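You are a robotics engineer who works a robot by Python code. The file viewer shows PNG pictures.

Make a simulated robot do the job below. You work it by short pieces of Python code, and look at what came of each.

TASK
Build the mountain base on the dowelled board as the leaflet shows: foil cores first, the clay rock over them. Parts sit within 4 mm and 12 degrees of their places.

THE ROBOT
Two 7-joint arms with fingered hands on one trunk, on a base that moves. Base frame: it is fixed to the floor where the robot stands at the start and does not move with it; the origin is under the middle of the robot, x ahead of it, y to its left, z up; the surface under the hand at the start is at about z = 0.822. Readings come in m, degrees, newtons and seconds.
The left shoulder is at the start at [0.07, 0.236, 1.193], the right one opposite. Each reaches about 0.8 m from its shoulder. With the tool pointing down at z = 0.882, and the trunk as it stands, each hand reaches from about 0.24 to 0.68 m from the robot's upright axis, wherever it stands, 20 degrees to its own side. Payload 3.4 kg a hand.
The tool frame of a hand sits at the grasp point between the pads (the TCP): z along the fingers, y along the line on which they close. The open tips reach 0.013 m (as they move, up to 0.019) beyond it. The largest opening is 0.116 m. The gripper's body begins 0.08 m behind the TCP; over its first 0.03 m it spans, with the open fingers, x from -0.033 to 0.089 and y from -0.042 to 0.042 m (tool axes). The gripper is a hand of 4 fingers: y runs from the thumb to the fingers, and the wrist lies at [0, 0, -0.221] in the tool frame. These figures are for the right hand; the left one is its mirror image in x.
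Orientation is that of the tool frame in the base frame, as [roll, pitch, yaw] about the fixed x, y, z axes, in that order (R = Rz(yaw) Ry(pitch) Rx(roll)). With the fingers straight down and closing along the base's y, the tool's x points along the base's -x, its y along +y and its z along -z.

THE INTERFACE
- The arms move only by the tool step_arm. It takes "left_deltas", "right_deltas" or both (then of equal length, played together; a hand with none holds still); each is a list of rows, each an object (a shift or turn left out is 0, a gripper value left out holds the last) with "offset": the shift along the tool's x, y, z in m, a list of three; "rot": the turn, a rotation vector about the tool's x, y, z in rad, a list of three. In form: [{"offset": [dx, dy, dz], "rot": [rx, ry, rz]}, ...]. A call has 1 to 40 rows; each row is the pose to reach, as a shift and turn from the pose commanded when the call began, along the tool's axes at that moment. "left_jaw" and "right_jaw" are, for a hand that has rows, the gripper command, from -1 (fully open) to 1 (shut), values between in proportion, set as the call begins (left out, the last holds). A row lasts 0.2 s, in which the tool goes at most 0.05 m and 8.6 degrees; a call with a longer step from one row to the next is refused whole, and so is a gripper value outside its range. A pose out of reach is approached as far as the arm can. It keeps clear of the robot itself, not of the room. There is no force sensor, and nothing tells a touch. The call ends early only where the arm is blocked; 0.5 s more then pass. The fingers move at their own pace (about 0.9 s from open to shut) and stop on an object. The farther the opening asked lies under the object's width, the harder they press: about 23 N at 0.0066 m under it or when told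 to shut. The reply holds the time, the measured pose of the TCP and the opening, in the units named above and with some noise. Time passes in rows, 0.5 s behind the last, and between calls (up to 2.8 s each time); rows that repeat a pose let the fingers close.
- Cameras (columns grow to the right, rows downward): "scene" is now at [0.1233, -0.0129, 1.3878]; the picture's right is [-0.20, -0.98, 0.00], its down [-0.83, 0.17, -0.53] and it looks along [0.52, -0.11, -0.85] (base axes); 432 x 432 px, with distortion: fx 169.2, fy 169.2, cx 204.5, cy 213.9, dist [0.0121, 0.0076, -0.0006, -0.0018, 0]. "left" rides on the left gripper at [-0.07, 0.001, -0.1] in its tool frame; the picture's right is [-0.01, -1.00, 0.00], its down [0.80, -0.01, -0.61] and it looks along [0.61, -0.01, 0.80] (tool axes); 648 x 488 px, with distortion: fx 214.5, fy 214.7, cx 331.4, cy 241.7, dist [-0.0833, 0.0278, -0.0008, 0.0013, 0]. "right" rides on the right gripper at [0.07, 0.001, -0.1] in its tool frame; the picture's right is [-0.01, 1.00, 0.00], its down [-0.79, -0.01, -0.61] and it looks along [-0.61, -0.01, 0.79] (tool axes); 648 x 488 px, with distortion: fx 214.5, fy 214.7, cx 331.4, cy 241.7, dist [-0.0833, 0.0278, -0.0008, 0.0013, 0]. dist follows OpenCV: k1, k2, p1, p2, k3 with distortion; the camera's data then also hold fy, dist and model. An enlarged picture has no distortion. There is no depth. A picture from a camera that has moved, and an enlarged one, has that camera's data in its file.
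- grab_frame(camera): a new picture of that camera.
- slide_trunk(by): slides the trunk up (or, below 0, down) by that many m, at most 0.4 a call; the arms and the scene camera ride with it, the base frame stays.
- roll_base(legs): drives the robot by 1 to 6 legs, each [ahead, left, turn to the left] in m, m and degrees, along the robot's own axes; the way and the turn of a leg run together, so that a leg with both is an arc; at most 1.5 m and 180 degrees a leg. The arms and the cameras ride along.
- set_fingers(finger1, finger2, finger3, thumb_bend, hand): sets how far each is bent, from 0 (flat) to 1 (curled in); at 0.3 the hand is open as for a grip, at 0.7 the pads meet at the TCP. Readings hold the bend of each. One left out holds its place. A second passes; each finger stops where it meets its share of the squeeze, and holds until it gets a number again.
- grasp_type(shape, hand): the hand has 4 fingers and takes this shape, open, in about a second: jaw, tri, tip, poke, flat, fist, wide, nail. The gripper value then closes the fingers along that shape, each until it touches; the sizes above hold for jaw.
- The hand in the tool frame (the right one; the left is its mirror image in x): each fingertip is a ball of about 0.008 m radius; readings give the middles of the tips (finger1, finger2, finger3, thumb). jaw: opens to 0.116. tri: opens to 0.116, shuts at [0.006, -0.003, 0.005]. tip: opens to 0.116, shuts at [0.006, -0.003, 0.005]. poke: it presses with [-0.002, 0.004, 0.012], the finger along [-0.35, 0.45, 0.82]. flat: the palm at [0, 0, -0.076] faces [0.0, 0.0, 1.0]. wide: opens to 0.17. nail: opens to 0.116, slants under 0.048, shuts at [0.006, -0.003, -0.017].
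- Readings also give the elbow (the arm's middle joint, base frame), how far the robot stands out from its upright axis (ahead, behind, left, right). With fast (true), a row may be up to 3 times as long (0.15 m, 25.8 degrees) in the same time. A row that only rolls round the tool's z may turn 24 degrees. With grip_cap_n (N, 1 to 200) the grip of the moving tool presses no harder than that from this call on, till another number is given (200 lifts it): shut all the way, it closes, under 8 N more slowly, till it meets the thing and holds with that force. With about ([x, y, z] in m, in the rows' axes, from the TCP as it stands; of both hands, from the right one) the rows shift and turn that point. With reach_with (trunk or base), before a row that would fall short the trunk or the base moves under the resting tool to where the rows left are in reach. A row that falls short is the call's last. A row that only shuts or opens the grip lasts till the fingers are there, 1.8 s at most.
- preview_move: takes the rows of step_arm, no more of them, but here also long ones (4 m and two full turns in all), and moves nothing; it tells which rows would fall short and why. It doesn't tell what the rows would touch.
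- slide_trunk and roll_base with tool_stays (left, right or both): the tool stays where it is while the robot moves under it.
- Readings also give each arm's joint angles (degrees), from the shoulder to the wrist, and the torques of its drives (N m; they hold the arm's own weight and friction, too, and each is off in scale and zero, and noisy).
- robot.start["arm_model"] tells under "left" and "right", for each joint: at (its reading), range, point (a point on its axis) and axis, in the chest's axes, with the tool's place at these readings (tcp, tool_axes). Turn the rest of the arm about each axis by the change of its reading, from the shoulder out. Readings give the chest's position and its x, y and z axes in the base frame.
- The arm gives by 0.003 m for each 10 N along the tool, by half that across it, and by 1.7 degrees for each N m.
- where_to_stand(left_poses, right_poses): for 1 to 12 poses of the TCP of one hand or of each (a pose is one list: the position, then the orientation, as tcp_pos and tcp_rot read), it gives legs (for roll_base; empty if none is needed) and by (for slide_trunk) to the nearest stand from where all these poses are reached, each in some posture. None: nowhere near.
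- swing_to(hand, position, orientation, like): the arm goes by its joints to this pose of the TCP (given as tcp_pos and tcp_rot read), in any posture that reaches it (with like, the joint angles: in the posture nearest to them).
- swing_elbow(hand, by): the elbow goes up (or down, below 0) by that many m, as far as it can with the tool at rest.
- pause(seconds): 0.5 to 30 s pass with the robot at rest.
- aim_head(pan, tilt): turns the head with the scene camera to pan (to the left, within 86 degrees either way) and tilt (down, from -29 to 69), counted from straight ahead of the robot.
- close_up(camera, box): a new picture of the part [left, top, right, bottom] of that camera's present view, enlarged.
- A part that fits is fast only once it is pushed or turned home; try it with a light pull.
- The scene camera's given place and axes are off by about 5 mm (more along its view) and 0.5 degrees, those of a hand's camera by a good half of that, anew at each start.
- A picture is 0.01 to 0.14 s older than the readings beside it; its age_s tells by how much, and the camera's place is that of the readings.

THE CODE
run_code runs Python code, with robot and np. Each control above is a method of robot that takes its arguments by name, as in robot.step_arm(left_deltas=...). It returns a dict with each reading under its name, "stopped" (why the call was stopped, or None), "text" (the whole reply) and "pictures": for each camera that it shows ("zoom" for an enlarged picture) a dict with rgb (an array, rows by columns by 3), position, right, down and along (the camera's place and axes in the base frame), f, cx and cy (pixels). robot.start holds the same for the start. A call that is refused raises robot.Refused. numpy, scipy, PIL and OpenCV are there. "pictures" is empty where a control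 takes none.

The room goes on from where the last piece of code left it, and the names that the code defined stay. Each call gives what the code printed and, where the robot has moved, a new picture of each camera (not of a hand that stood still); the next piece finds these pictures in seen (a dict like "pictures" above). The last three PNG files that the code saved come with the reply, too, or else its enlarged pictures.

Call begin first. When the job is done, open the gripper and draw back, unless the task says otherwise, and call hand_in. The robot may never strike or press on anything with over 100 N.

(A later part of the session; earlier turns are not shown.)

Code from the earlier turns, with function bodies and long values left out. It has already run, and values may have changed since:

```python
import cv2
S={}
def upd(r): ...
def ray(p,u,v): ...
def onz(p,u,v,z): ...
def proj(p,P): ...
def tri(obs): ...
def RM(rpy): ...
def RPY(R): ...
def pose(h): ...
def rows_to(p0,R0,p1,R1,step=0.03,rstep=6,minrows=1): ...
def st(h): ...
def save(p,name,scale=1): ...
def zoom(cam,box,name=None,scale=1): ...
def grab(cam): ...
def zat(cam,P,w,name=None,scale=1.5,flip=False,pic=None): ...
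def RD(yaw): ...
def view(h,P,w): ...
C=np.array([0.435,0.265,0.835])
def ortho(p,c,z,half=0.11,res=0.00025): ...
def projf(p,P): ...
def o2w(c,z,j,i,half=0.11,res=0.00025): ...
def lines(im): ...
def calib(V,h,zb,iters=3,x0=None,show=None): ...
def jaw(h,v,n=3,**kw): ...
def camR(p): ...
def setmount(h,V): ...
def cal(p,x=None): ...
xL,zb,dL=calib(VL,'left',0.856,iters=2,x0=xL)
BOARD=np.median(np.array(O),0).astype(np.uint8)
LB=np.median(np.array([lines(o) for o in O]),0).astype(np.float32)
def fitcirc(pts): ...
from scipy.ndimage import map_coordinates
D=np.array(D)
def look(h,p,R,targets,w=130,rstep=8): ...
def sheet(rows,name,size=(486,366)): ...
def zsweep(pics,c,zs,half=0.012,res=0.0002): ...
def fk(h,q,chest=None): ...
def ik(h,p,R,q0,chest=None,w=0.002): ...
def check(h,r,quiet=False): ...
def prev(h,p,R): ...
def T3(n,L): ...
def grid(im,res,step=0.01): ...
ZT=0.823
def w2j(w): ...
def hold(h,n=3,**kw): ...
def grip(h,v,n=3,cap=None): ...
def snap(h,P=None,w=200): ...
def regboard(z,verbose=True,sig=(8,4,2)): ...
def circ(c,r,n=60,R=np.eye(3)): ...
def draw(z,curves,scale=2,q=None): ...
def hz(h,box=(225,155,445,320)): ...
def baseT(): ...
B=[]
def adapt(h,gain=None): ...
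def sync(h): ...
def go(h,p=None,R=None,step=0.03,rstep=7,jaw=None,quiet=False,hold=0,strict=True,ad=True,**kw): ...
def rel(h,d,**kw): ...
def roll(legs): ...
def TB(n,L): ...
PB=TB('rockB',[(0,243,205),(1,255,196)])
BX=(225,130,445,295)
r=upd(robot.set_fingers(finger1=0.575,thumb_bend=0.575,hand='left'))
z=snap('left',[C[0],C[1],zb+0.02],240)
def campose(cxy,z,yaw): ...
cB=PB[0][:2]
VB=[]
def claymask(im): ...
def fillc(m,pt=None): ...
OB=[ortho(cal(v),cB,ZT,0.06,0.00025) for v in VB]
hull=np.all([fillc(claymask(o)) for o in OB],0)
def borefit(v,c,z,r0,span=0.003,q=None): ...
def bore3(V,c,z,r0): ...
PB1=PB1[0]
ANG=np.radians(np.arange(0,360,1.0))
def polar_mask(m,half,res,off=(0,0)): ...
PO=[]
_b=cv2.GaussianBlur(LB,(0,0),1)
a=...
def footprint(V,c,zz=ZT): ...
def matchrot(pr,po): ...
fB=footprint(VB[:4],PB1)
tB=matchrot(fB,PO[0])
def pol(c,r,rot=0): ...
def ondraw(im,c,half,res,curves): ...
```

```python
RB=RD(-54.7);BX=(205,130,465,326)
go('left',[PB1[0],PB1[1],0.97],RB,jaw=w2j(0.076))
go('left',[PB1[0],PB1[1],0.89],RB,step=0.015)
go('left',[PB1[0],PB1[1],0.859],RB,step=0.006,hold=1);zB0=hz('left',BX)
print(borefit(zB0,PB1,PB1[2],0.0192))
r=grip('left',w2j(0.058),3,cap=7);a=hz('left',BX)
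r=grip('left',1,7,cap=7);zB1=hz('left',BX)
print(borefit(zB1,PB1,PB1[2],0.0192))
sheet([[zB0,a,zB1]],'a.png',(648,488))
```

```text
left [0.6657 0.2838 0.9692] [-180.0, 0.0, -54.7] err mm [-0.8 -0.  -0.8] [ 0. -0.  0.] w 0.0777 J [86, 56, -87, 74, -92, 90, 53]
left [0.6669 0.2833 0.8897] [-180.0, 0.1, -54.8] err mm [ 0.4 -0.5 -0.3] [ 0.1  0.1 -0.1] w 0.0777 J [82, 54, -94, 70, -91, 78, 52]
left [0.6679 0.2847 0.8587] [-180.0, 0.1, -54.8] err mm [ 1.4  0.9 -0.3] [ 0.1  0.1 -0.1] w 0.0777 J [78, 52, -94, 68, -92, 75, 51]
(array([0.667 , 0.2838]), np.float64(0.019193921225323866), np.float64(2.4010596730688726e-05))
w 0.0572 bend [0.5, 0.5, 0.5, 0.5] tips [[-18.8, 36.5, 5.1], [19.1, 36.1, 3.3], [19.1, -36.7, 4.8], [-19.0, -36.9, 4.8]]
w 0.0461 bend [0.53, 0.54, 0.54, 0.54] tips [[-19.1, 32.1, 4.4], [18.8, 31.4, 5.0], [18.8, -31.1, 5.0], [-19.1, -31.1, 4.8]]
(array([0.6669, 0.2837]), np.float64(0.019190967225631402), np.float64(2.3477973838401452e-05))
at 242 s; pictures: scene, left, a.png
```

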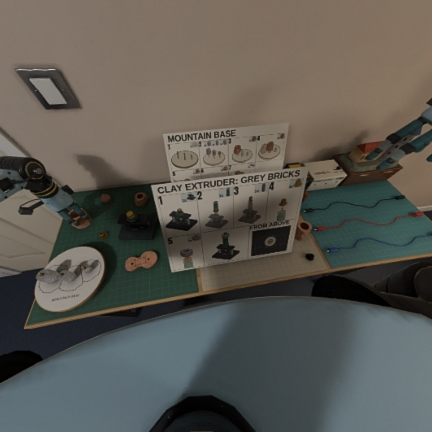

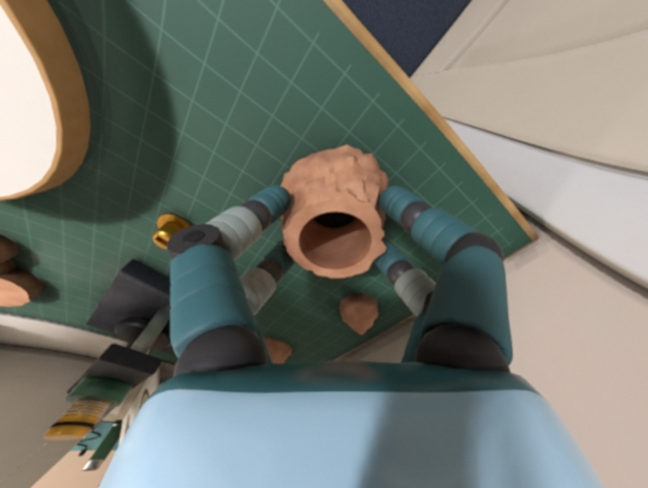

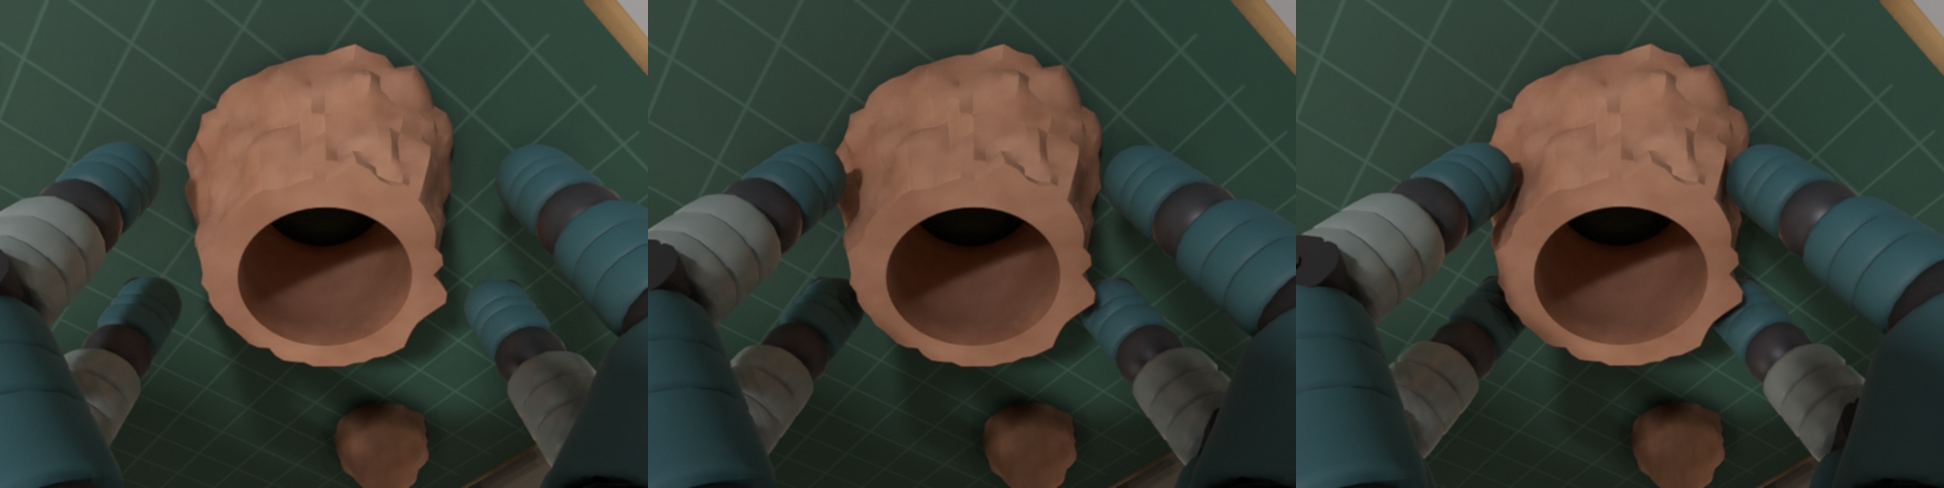

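```python
r=grip('left',1,3,cap=12);a=hz('left',BX)
rel('left',[0,0,0.015],step=0.003,hold=2);b=hz('left',BX)
print(S['left_fingertips'])
sheet([[zB1,a,b]],'a.png',(648,488))
```

```text
w 0.0453 bend [0.54, 0.55, 0.55, 0.54] tips [[-19.1, 32.1, 4.4], [19.1, 29.8, 5.2], [19.0, -30.6, 5.2], [-19.4, -29.4, 3.5]]
left [0.667  0.2837 0.8736] [-179.9, 0.0, -54.8] err mm [ 0.4 -0.2 -0.4] [ 0.  -0.1 -0.1] w 0.0453 J [80, 53, -94, 69, -92, 76, 52]
[[-0.0191, 0.0321, 0.0044], [0.0191, 0.0298, 0.0052], [0.019, -0.0306, 0.0052], [-0.0194, -0.0294, 0.0035]]
at 244 s; pictures: scene, left, a.png
```

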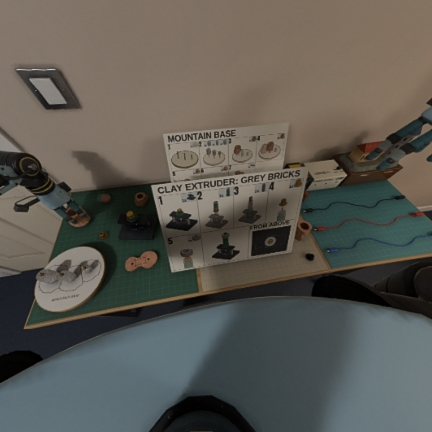

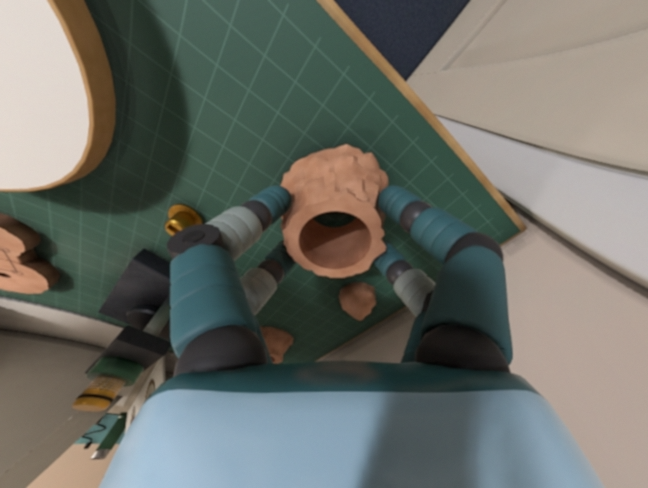

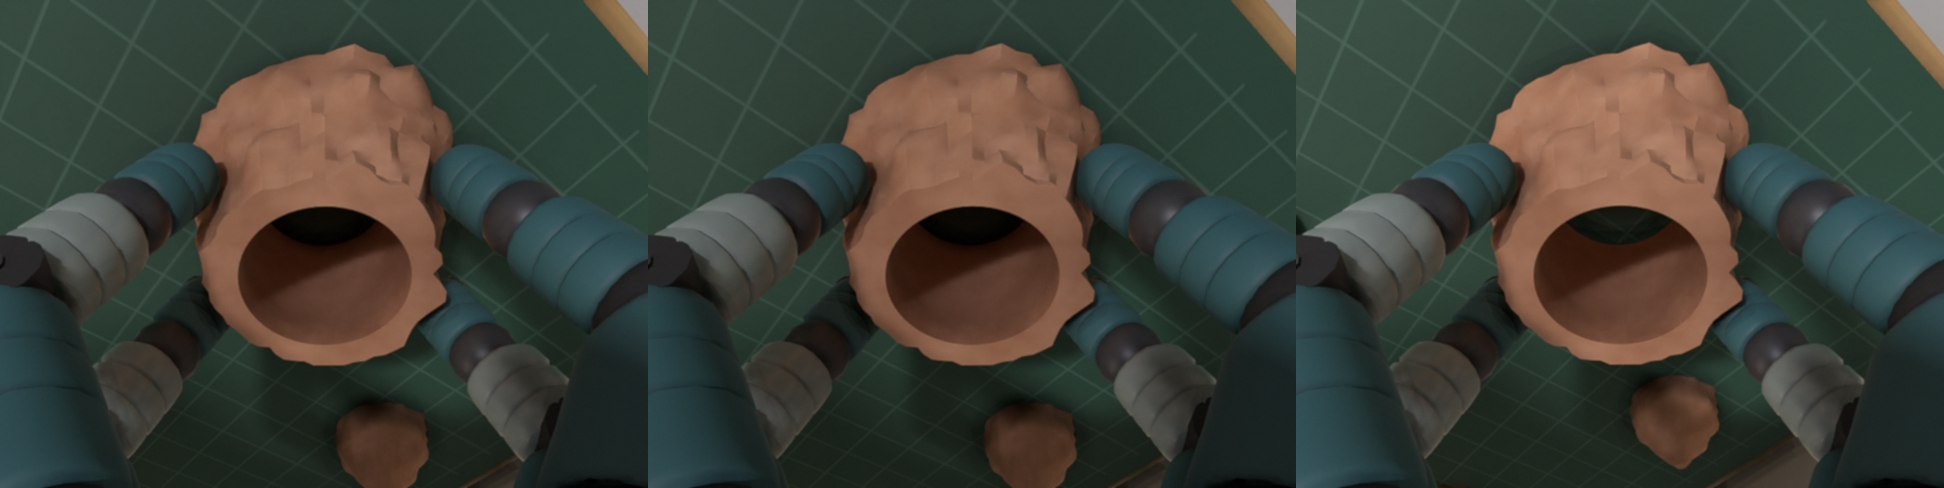

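```python
dzB=np.mean([cal(z)['position'][2] for z in (zB0,zB1,a)])-PB1[2];print(dzB)
rel('left',[0,0,0.10],step=0.015)
Rp=RD(-54.7-48.5)
go('left',[D[0][0],D[0][1],0.974],Rp,step=0.018)
go('left',[D[0][0],D[0][1],0.955],Rp,step=0.006,hold=1)
def inhand(h,k,dz,r0,guess,foot=None,rot=0,H=0.046,name='a.png',box=(175,90,495,331)):
    z=hz(h,box);Dn,ang=regboard(z,sig=(6,3,2));q=cal(z);zt=q['position'][2]-dz
    zz=hz(h,BX);c,r,e=borefit(zz,guess,zt,r0,span=0.004)
    top=np.array([c[0],c[1],zt]);print('bore',top,'dia',r*2000,'e',e*1000,'offset mm',(top-Dn[k])*1000)
    cv=[circ(top,r0),circ(top-[0,0,H],r0),pol(Dn[k],PO[k],ang)[::2]]
    if foot is not None: cv.append(pol(top-[0,0,H],foot,rot)[::2])
    save(draw(z,cv),name);return top-Dn[k]
off=inhand('left',0,dzB,0.0192,D[0],fB+0.0005,-48.5)
```

```text
0.0899463486850628
left [0.6662 0.2845 0.974 ] [-179.9, 0.0, -54.8] err mm [-0.4  0.6  0. ] [ 0.  -0.1 -0.1] w 0.0457 J [89, 56, -90, 74, -90, 89, 53]
left [0.4427 0.3078 0.9717] [-179.8, 0.2, -103.1] err mm [-0.9 -0.3 -2.3] [ 0.1 -0.2  0.1] w 0.0453 J [84, 104, -87, 128, -90, 87, 12]
left [0.4427 0.3087 0.9544] [-179.8, 0.1, -103.0] err mm [-0.9  0.6 -0.6] [ 0.1 -0.2  0.2] w 0.0453 J [82, 103, -89, 128, -92, 84, 12]
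cc 0.95 dowel shift mm [[-0.6, -0.3], [-0.5, -0.3], [-0.5, -0.3]] yaw 0.03
bore [0.4429 0.3102 0.9647] dia 38.25795224825755 e 0.19228202001633635 offset mm [ -0.0819   2.3747 108.8934]
at 251 s; pictures: scene, left, a.png
```

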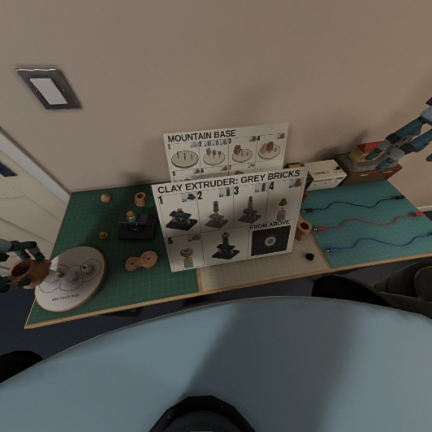

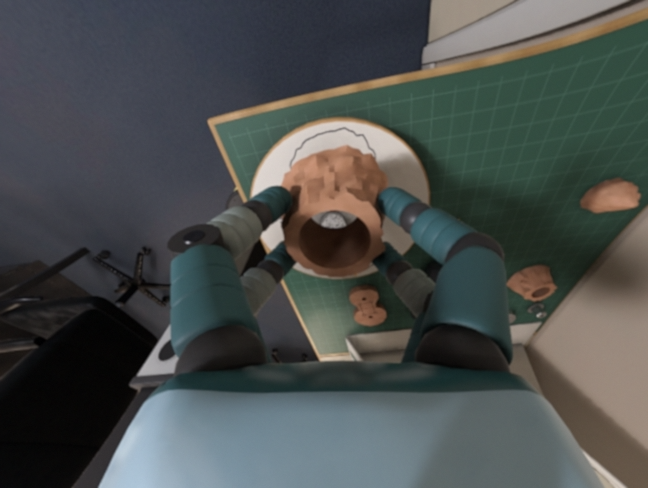

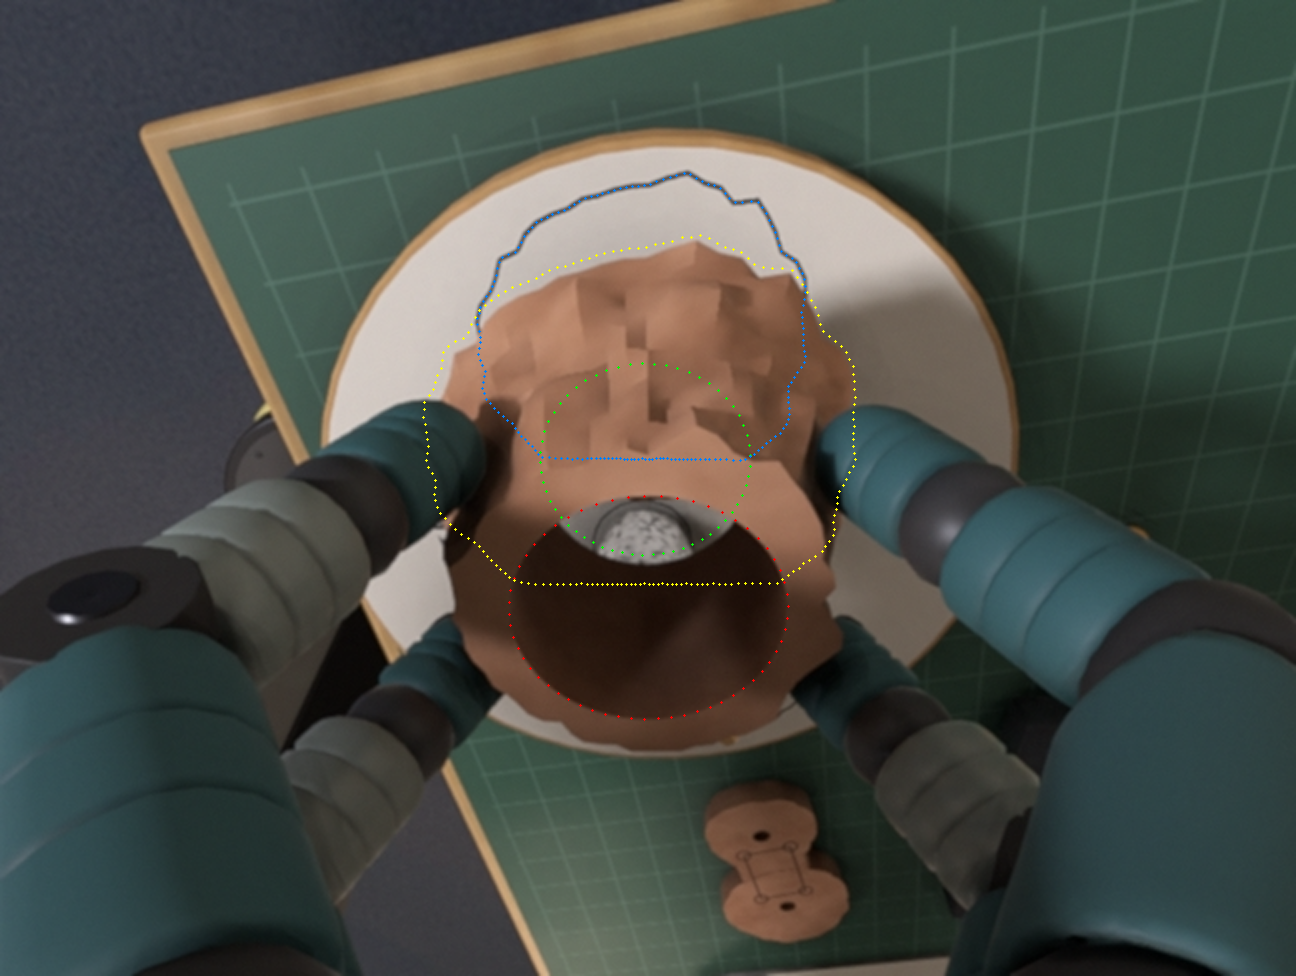

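```python
zz=hz('left',BX)
def edges(z): 
    g=cv2.GaussianBlur(z['rgb'][...,0].astype(np.float32)/np.maximum(z['rgb'].sum(2),1),(0,0),1)+0.3*cv2.GaussianBlur(np.log(z['rgb'][...,0].astype(np.float32)+5),(0,0),1)
    return np.clip(np.hypot(cv2.Sobel(g,cv2.CV_64F,1,0),cv2.Sobel(g,cv2.CV_64F,0,1))*900,0,255).astype(np.uint8)
def cmp(a,b,name,s=2): save(np.dstack([edges(a),edges(b),edges(b)]),name,s)
cmp(zB0,zz,'a.png')
for z in (zB0,zB1,zz):
    q=cal(z);print(z['cmd'][1].T@(q['position']-z['cmd'][0])*1000, z['cmd'][1].T@q['along'])
for i in range(2):
    rel('left',[0,0,0.003*(1-2*i)],step=0.003,hold=1,quiet=True);off=inhand('left',0,dzB,0.0192,D[0]+[0,0.002,0],fB,-48.5,name='b.png')
```

```text
[-69.0717   2.07   -99.7166] [ 0.6036 -0.003   0.7972]
[ -69.0893    2.2675 -100.0136] [ 0.6037 -0.0037  0.7972]
[-70.4773   3.3844 -99.747 ] [ 0.6036 -0.0067  0.7973]
cc 0.95 dowel shift mm [[-0.5, -0.8], [-0.4, -0.8], [-0.4, -0.8]] yaw 0.05
bore [0.4431 0.3095 0.9667] dia 38.226964197815335 e 0.17442530903884185 offset mm [ -0.0056   2.1903 110.8417]
cc 0.95 dowel shift mm [[-0.7, -0.6], [-0.7, -0.6], [-0.7, -0.6]] yaw -0.0
bore [0.4428 0.3097 0.9644] dia 38.2293518749268 e 0.12428301206167724 offset mm [ -0.0136   2.2362 108.5961]
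at 253 s; pictures: scene, a.png, b.png
```

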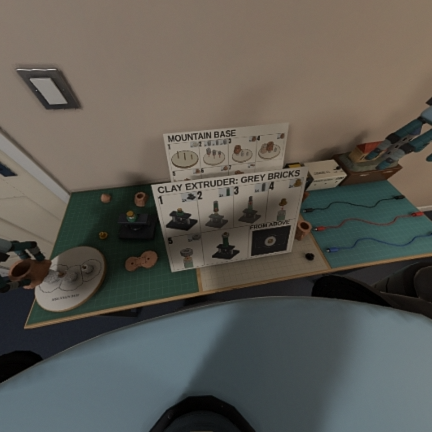

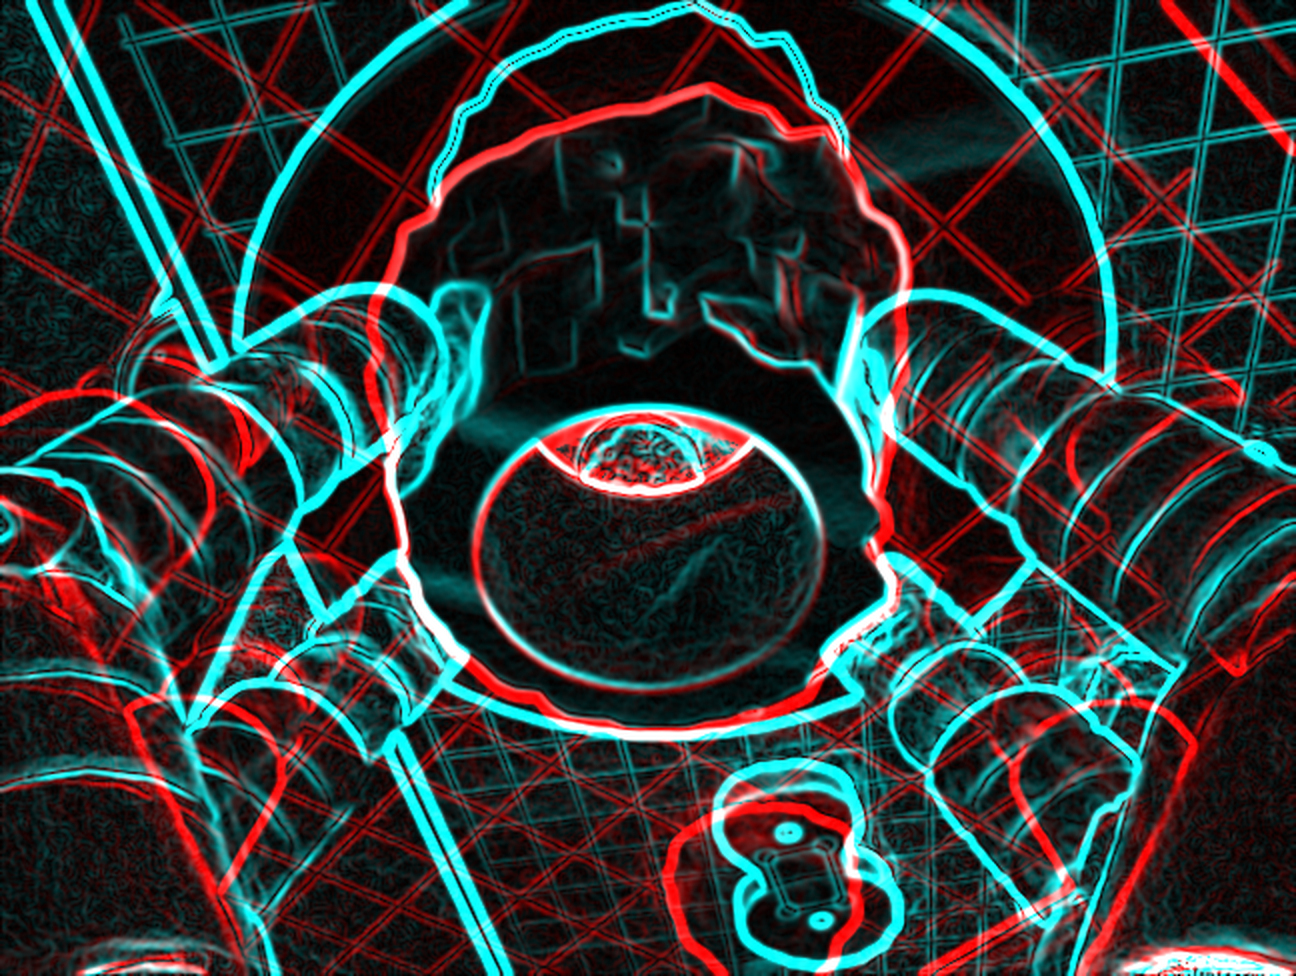

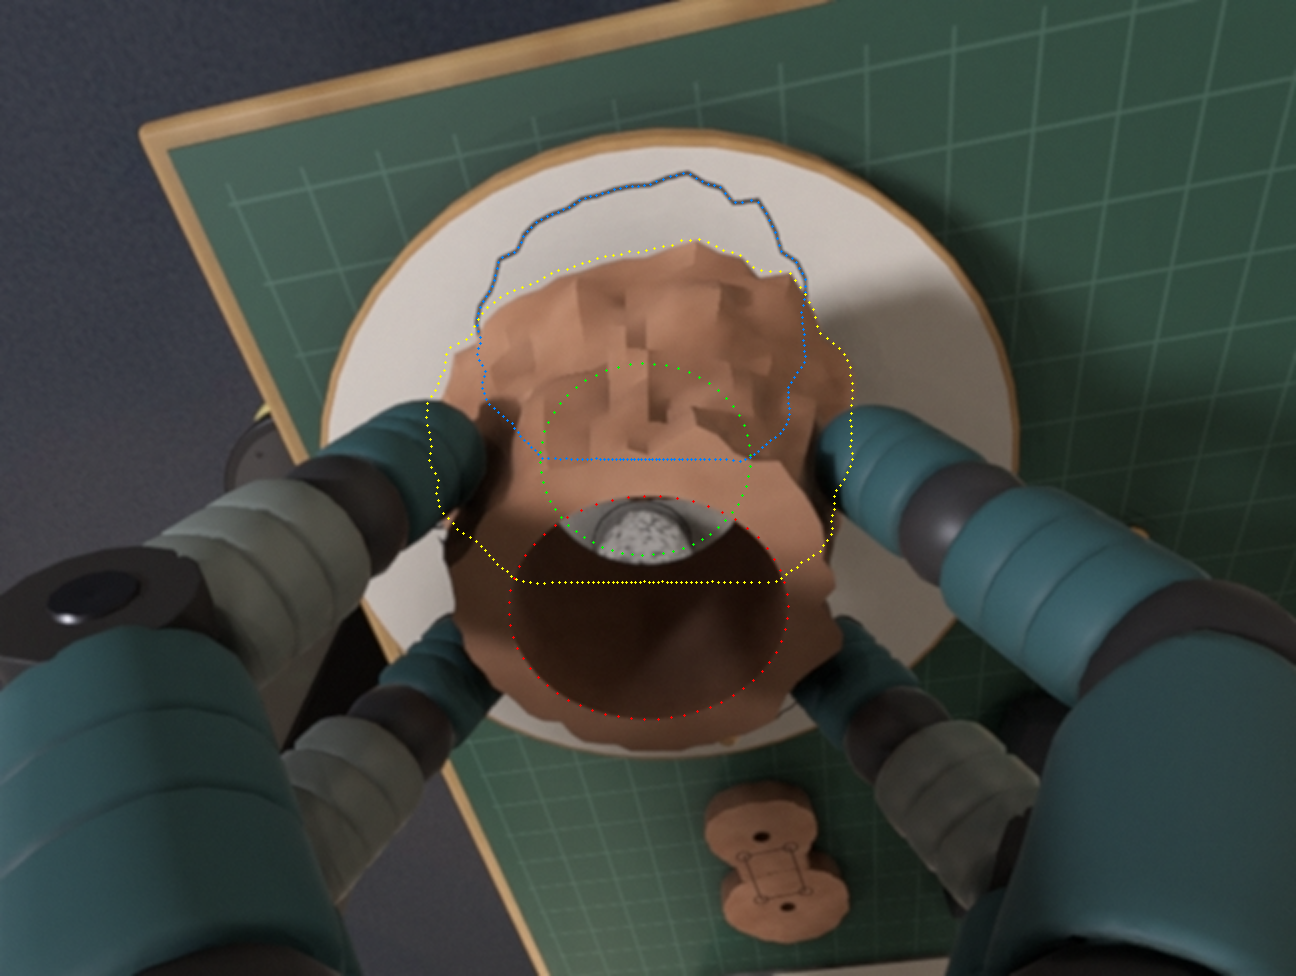

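```python
rel('left',[0,-0.0019,-0.012],step=0.003);a=hz('left',BX)
rel('left',[0,0,-0.013],step=0.002);b=hz('left',BX)
rel('left',[0,0,-0.015],step=0.003,hold=1);c=hz('left',BX)
off=inhand('left',0,dzB,0.0192,D[0],fB,-48.5,name='b.png')
sheet([[a,b,c]],'a.png',(648,488))
```

```text
left [0.4446 0.3069 0.9439] [-179.9, 0.1, -103.0] err mm [1.1 0.6 1. ] [ 0.1 -0.1  0.2] w 0.0453 J [81, 103, -90, 128, -94, 82, 12]
left [0.4425 0.3067 0.9299] [-179.8, 0.1, -103.0] err mm [-1.   0.4 -0. ] [ 0.  -0.2  0.2] w 0.0453 J [80, 102, -91, 128, -95, 80, 13]
left [0.4441 0.3062 0.9134] [-179.8, 0.1, -103.0] err mm [ 0.6 -0.1 -1.5] [ 0.  -0.2  0.2] w 0.0453 J [78, 102, -93, 127, -97, 77, 13]
cc 0.85 dowel shift mm [[0.0, -0.5], [0.0, -0.5], [-0.0, -0.5]] yaw -0.02
bore [0.4432 0.3074 0.9241] dia 38.19118793508194 e 0.06560357698444055 offset mm [-0.3902 -0.1087 68.2943]
at 258 s; pictures: scene, left, b.png, a.png
```

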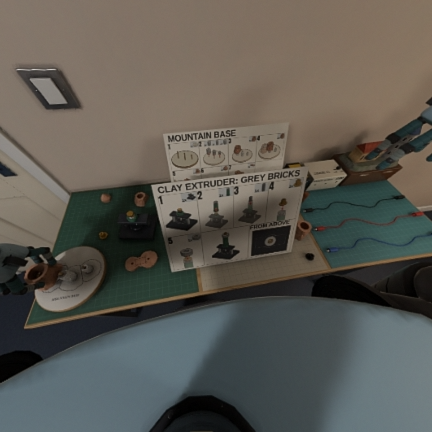

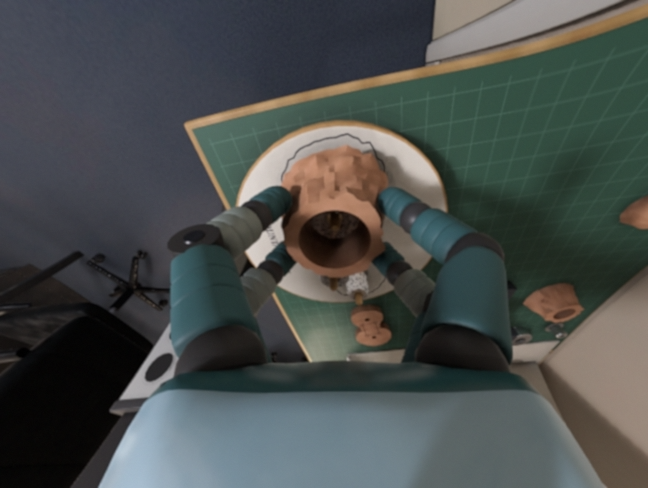

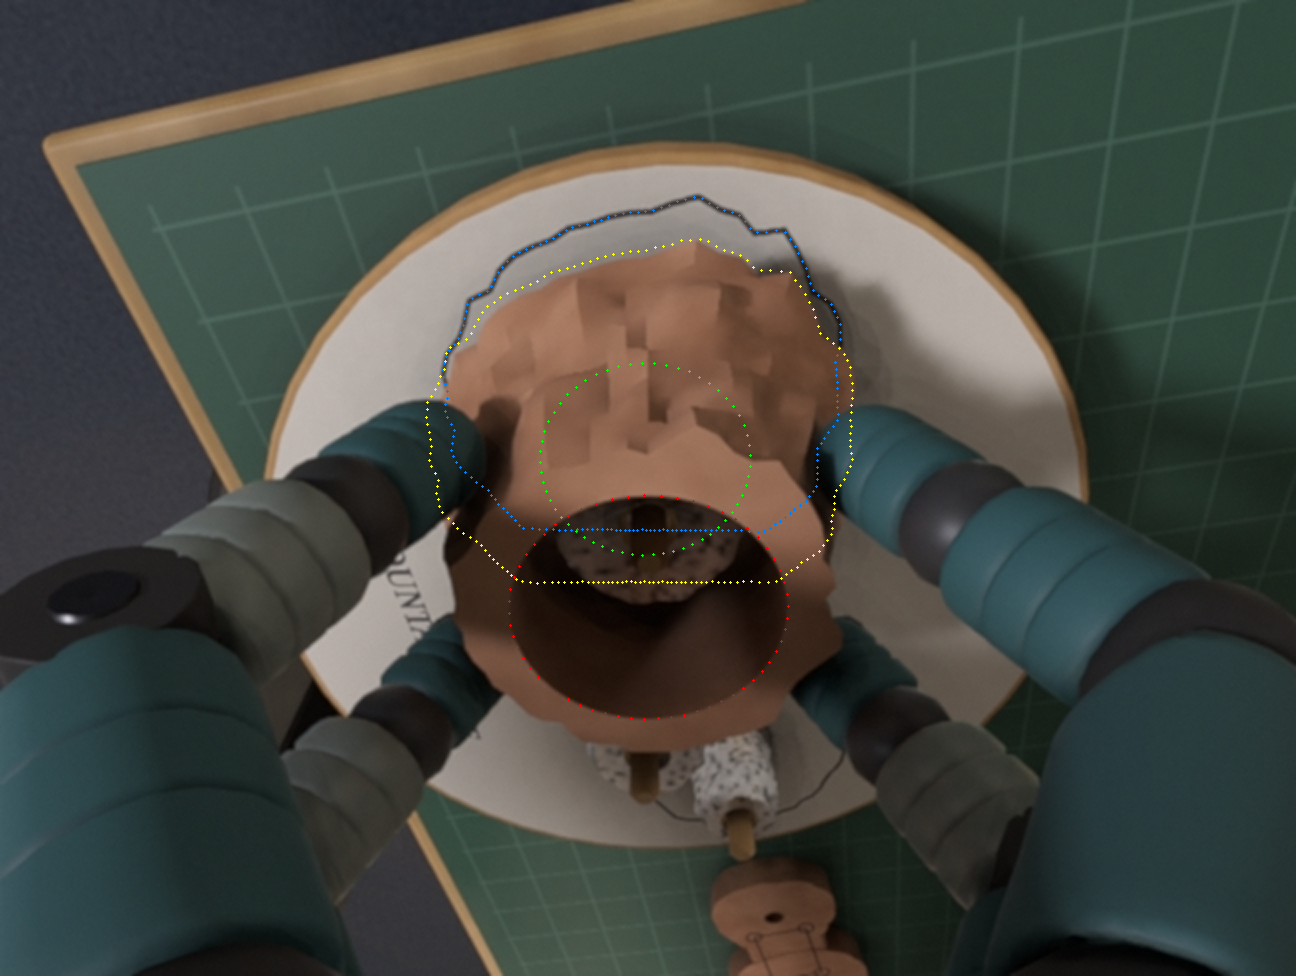

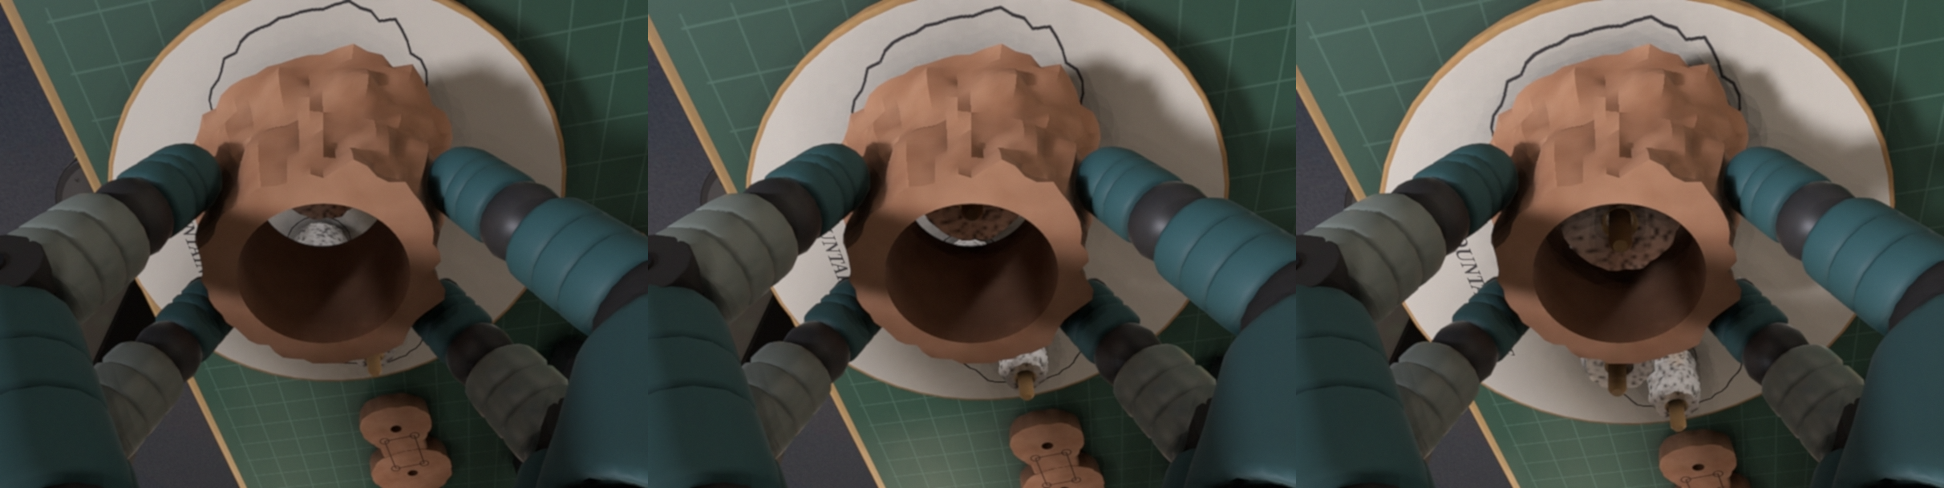

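```python
rel('left',[0.0003,0.0004,-0.017],step=0.003)
rel('left',[0,0,-0.006],step=0.0012,hold=1);a=hz('left',BX)
grip('left',w2j(0.062),5);b=hz('left',BX)
rel('left',[0,0,0.06],step=0.012);c=hz('left',(175,70,495,311))
sheet([[a,b,c]],'a.png',(648,488))
p,R=campose([0.437,0.27],0.99,-103);go('left',p+[0.03,0,0],R,jaw=-1)
z=snap('left',[C[0],C[1]+0.01,zb+0.02],230);Dn,ang=regboard(z)
cc,r,e=borefit(z,D[0],zb+0.046,0.0192);print((cc-Dn[0][:2])*1000,r,e)
save(ondraw(ortho(cal(z),C,zb),C,0.11,0.00025,[pol(Dn[0],fB,-48.5)[::3]]),'b.png')
```

```text
left [0.4426 0.3069 0.8978] [-179.8, 0.1, -103.0] err mm [-1.2  0.2 -0.1] [ 0.  -0.2  0.2] w 0.0453 J [76, 100, -94, 126, -99, 74, 13]
left [0.444  0.3069 0.892 ] [-179.9, 0.2, -103.0] err mm [0.2 0.2 0.1] [ 0.2 -0.1  0.2] w 0.0453 J [76, 100, -95, 125, -99, 73, 14]
w 0.0616 bend [0.48, 0.48, 0.48, 0.48] tips [[-18.6, 40.4, 5.0], [18.8, 39.0, 4.1], [19.1, -39.5, 4.0], [-19.2, -39.2, 3.9]]
left [0.443  0.3072 0.951 ] [-179.8, 0.1, -103.0] err mm [-0.8  0.5 -0.9] [ 0.  -0.2  0.2] w 0.0616 J [82, 103, -88, 128, -92, 84, 12]
left [0.4513 0.2023 0.9889] [-179.8, 0.0, -102.9] err mm [-0.1  0.  -1.1] [-0.  -0.2  0.1] w 0.1158 J [84, 89, -81, 137, -88, 92, 35]
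cc 0.9 dowel shift mm [[-0.0, 0.5], [-0.0, 0.5], [-0.1, 0.5]] yaw -0.02
[-0.7312 -1.1537] 0.018982731826264074 0.0005104722450601637
at 266 s; pictures: scene, left, a.png, b.png
```

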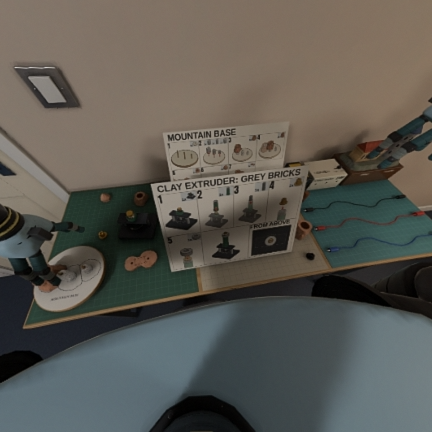

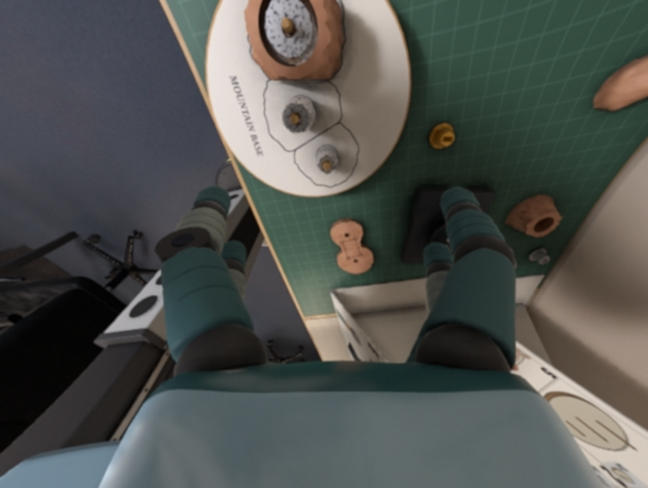

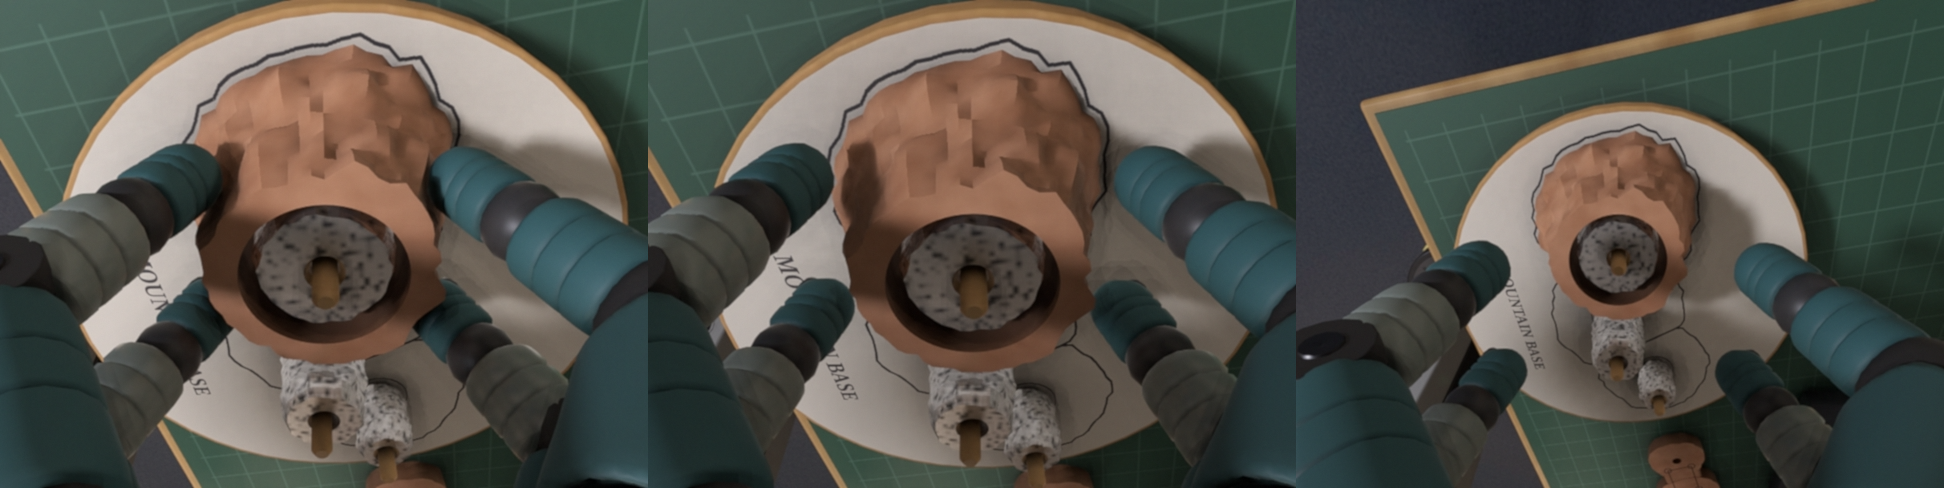

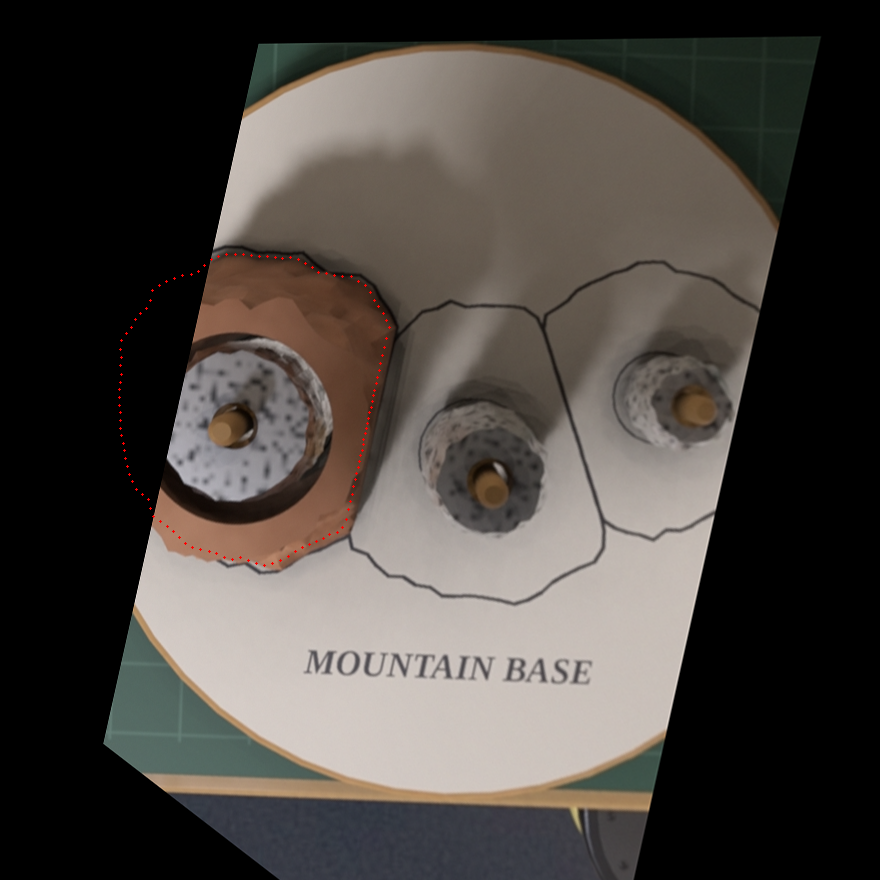

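```python
go('left',[0.45,0.40,1.08],RD(-90))
roll([[-0.08,0.18,0]])
prev('right',[0.38,-0.15,1.12],RD(225))
go('right',[0.39,-0.15,1.12],RD(225))
prev('right',[0.42,0.20,1.03],RD(270))
```

```text
left [0.4497 0.4008 1.0791] [-179.7, -0.4, -90.3] err mm [-0.3  0.8 -0.9] [-0.4 -0.3 -0.3] w 0.1158 J [94, 102, -75, 109, -84, 108, 7]
base [0.0375, 0.0799, -0.1] None
left [0.3696 0.5795 1.08  ]
right [ 0.399  -0.4795  1.1213]
every row is in reach
right [ 0.3892 -0.1472  1.1201] [-179.8, 0.1, -135.1] err mm [-0.8  2.8  0.1] [-0.1 -0.2 -0.1] w 0.1159 J [90, 64, -62, 127, -72, 112, 111]
every row is in reach
at 274 s; pictures: scene, right, left
```

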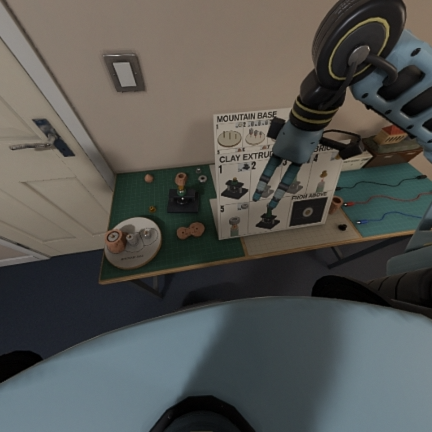

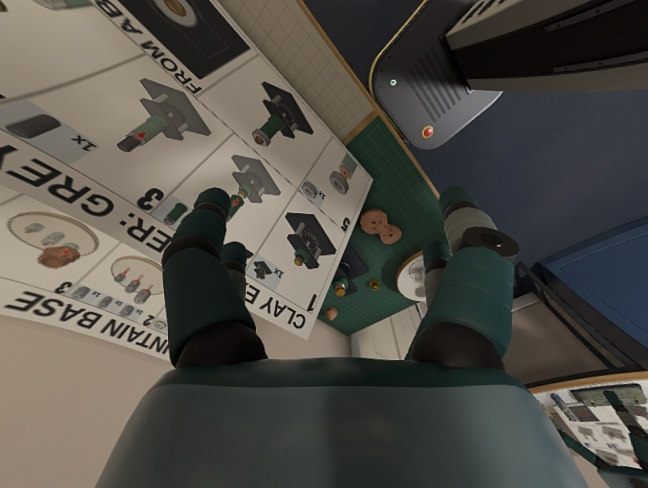

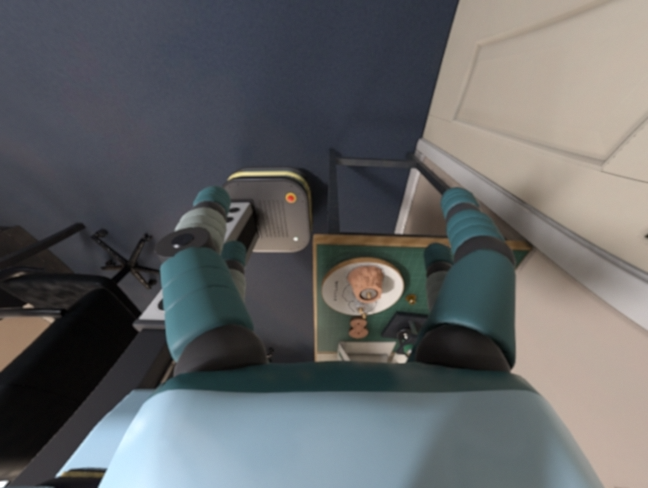

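```python
VR=[]
for yaw,p in [(270,[0.42,0.20,1.03]),(270,[0.43,0.255,0.965]),(210,[0.43,0.25,0.98]),(330,[0.42,0.25,0.98]),(390,[0.41,0.24,0.98]),(450,[0.42,0.22,1.0]),(360,[0.39,0.25,1.05]),(270,[0.38,0.26,0.97])]:
    go('right',p,RD(yaw));upd(robot.pause(seconds=0.5))
    VR.append(view('right',[0.43,0.25,zb],260))
print(S['right_elbow'])
sheet([[z for g,z in VR[:4]],[z for g,z in VR[4:]]],'a.png')
```

```text
right [0.4198 0.1994 1.0299] [179.6, -0.3, -90.2] err mm [-0.2 -0.6 -0.1] [-0.3  0.4 -0.2] w 0.1159 J [94, -5, -84, 82, -86, 96, 88]
right [0.432  0.2555 0.9655] [-179.8, 0.1, -89.7] err mm [2.  0.5 0.5] [ 0.1 -0.2  0.3] w 0.1159 J [89, -17, -91, 66, -91, 89, 82]
right [0.4305 0.2503 0.9805] [180.0, 0.1, -149.7] err mm [0.5 0.3 0.5] [ 0.1 -0.1  0.3] w 0.1159 J [90, -16, -90, 67, -90, 90, 143]
right [0.4199 0.2507 0.9791] [-179.9, 0.1, -29.9] err mm [-0.1  0.7 -0.9] [0.1 0.  0.1] w 0.1159 J [91, -16, -90, 70, -89, 90, 26]
right [0.409  0.2396 0.9807] [179.9, 0.0, 30.0] err mm [-1.  -0.4  0.7] [-0.1 -0.  -0. ] w 0.1159 J [91, -13, -90, 75, -89, 90, -32]
right [0.4198 0.2217 0.9994] [-179.9, -0.1, 90.0] err mm [-0.2  1.7 -0.6] [0.1 0.1 0. ] w 0.1159 J [92, -9, -88, 78, -88, 92, -93]
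right [0.3895 0.2505 1.0513] [-180.0, 0.1, 0.0] err mm [-0.5  0.5  1.3] [0.  0.1 0. ] w 0.1159 J [96, -15, -84, 75, -85, 96, 1]
right [0.3806 0.2587 0.9695] [179.8, -0.1, -89.9] err mm [ 0.6 -1.3 -0.5] [-0.1  0.2  0.1] w 0.1159 J [91, -17, -93, 75, -88, 87, 92]
[0.3635, -0.0472, 1.2077]
at 301 s; pictures: scene, right, a.png
```

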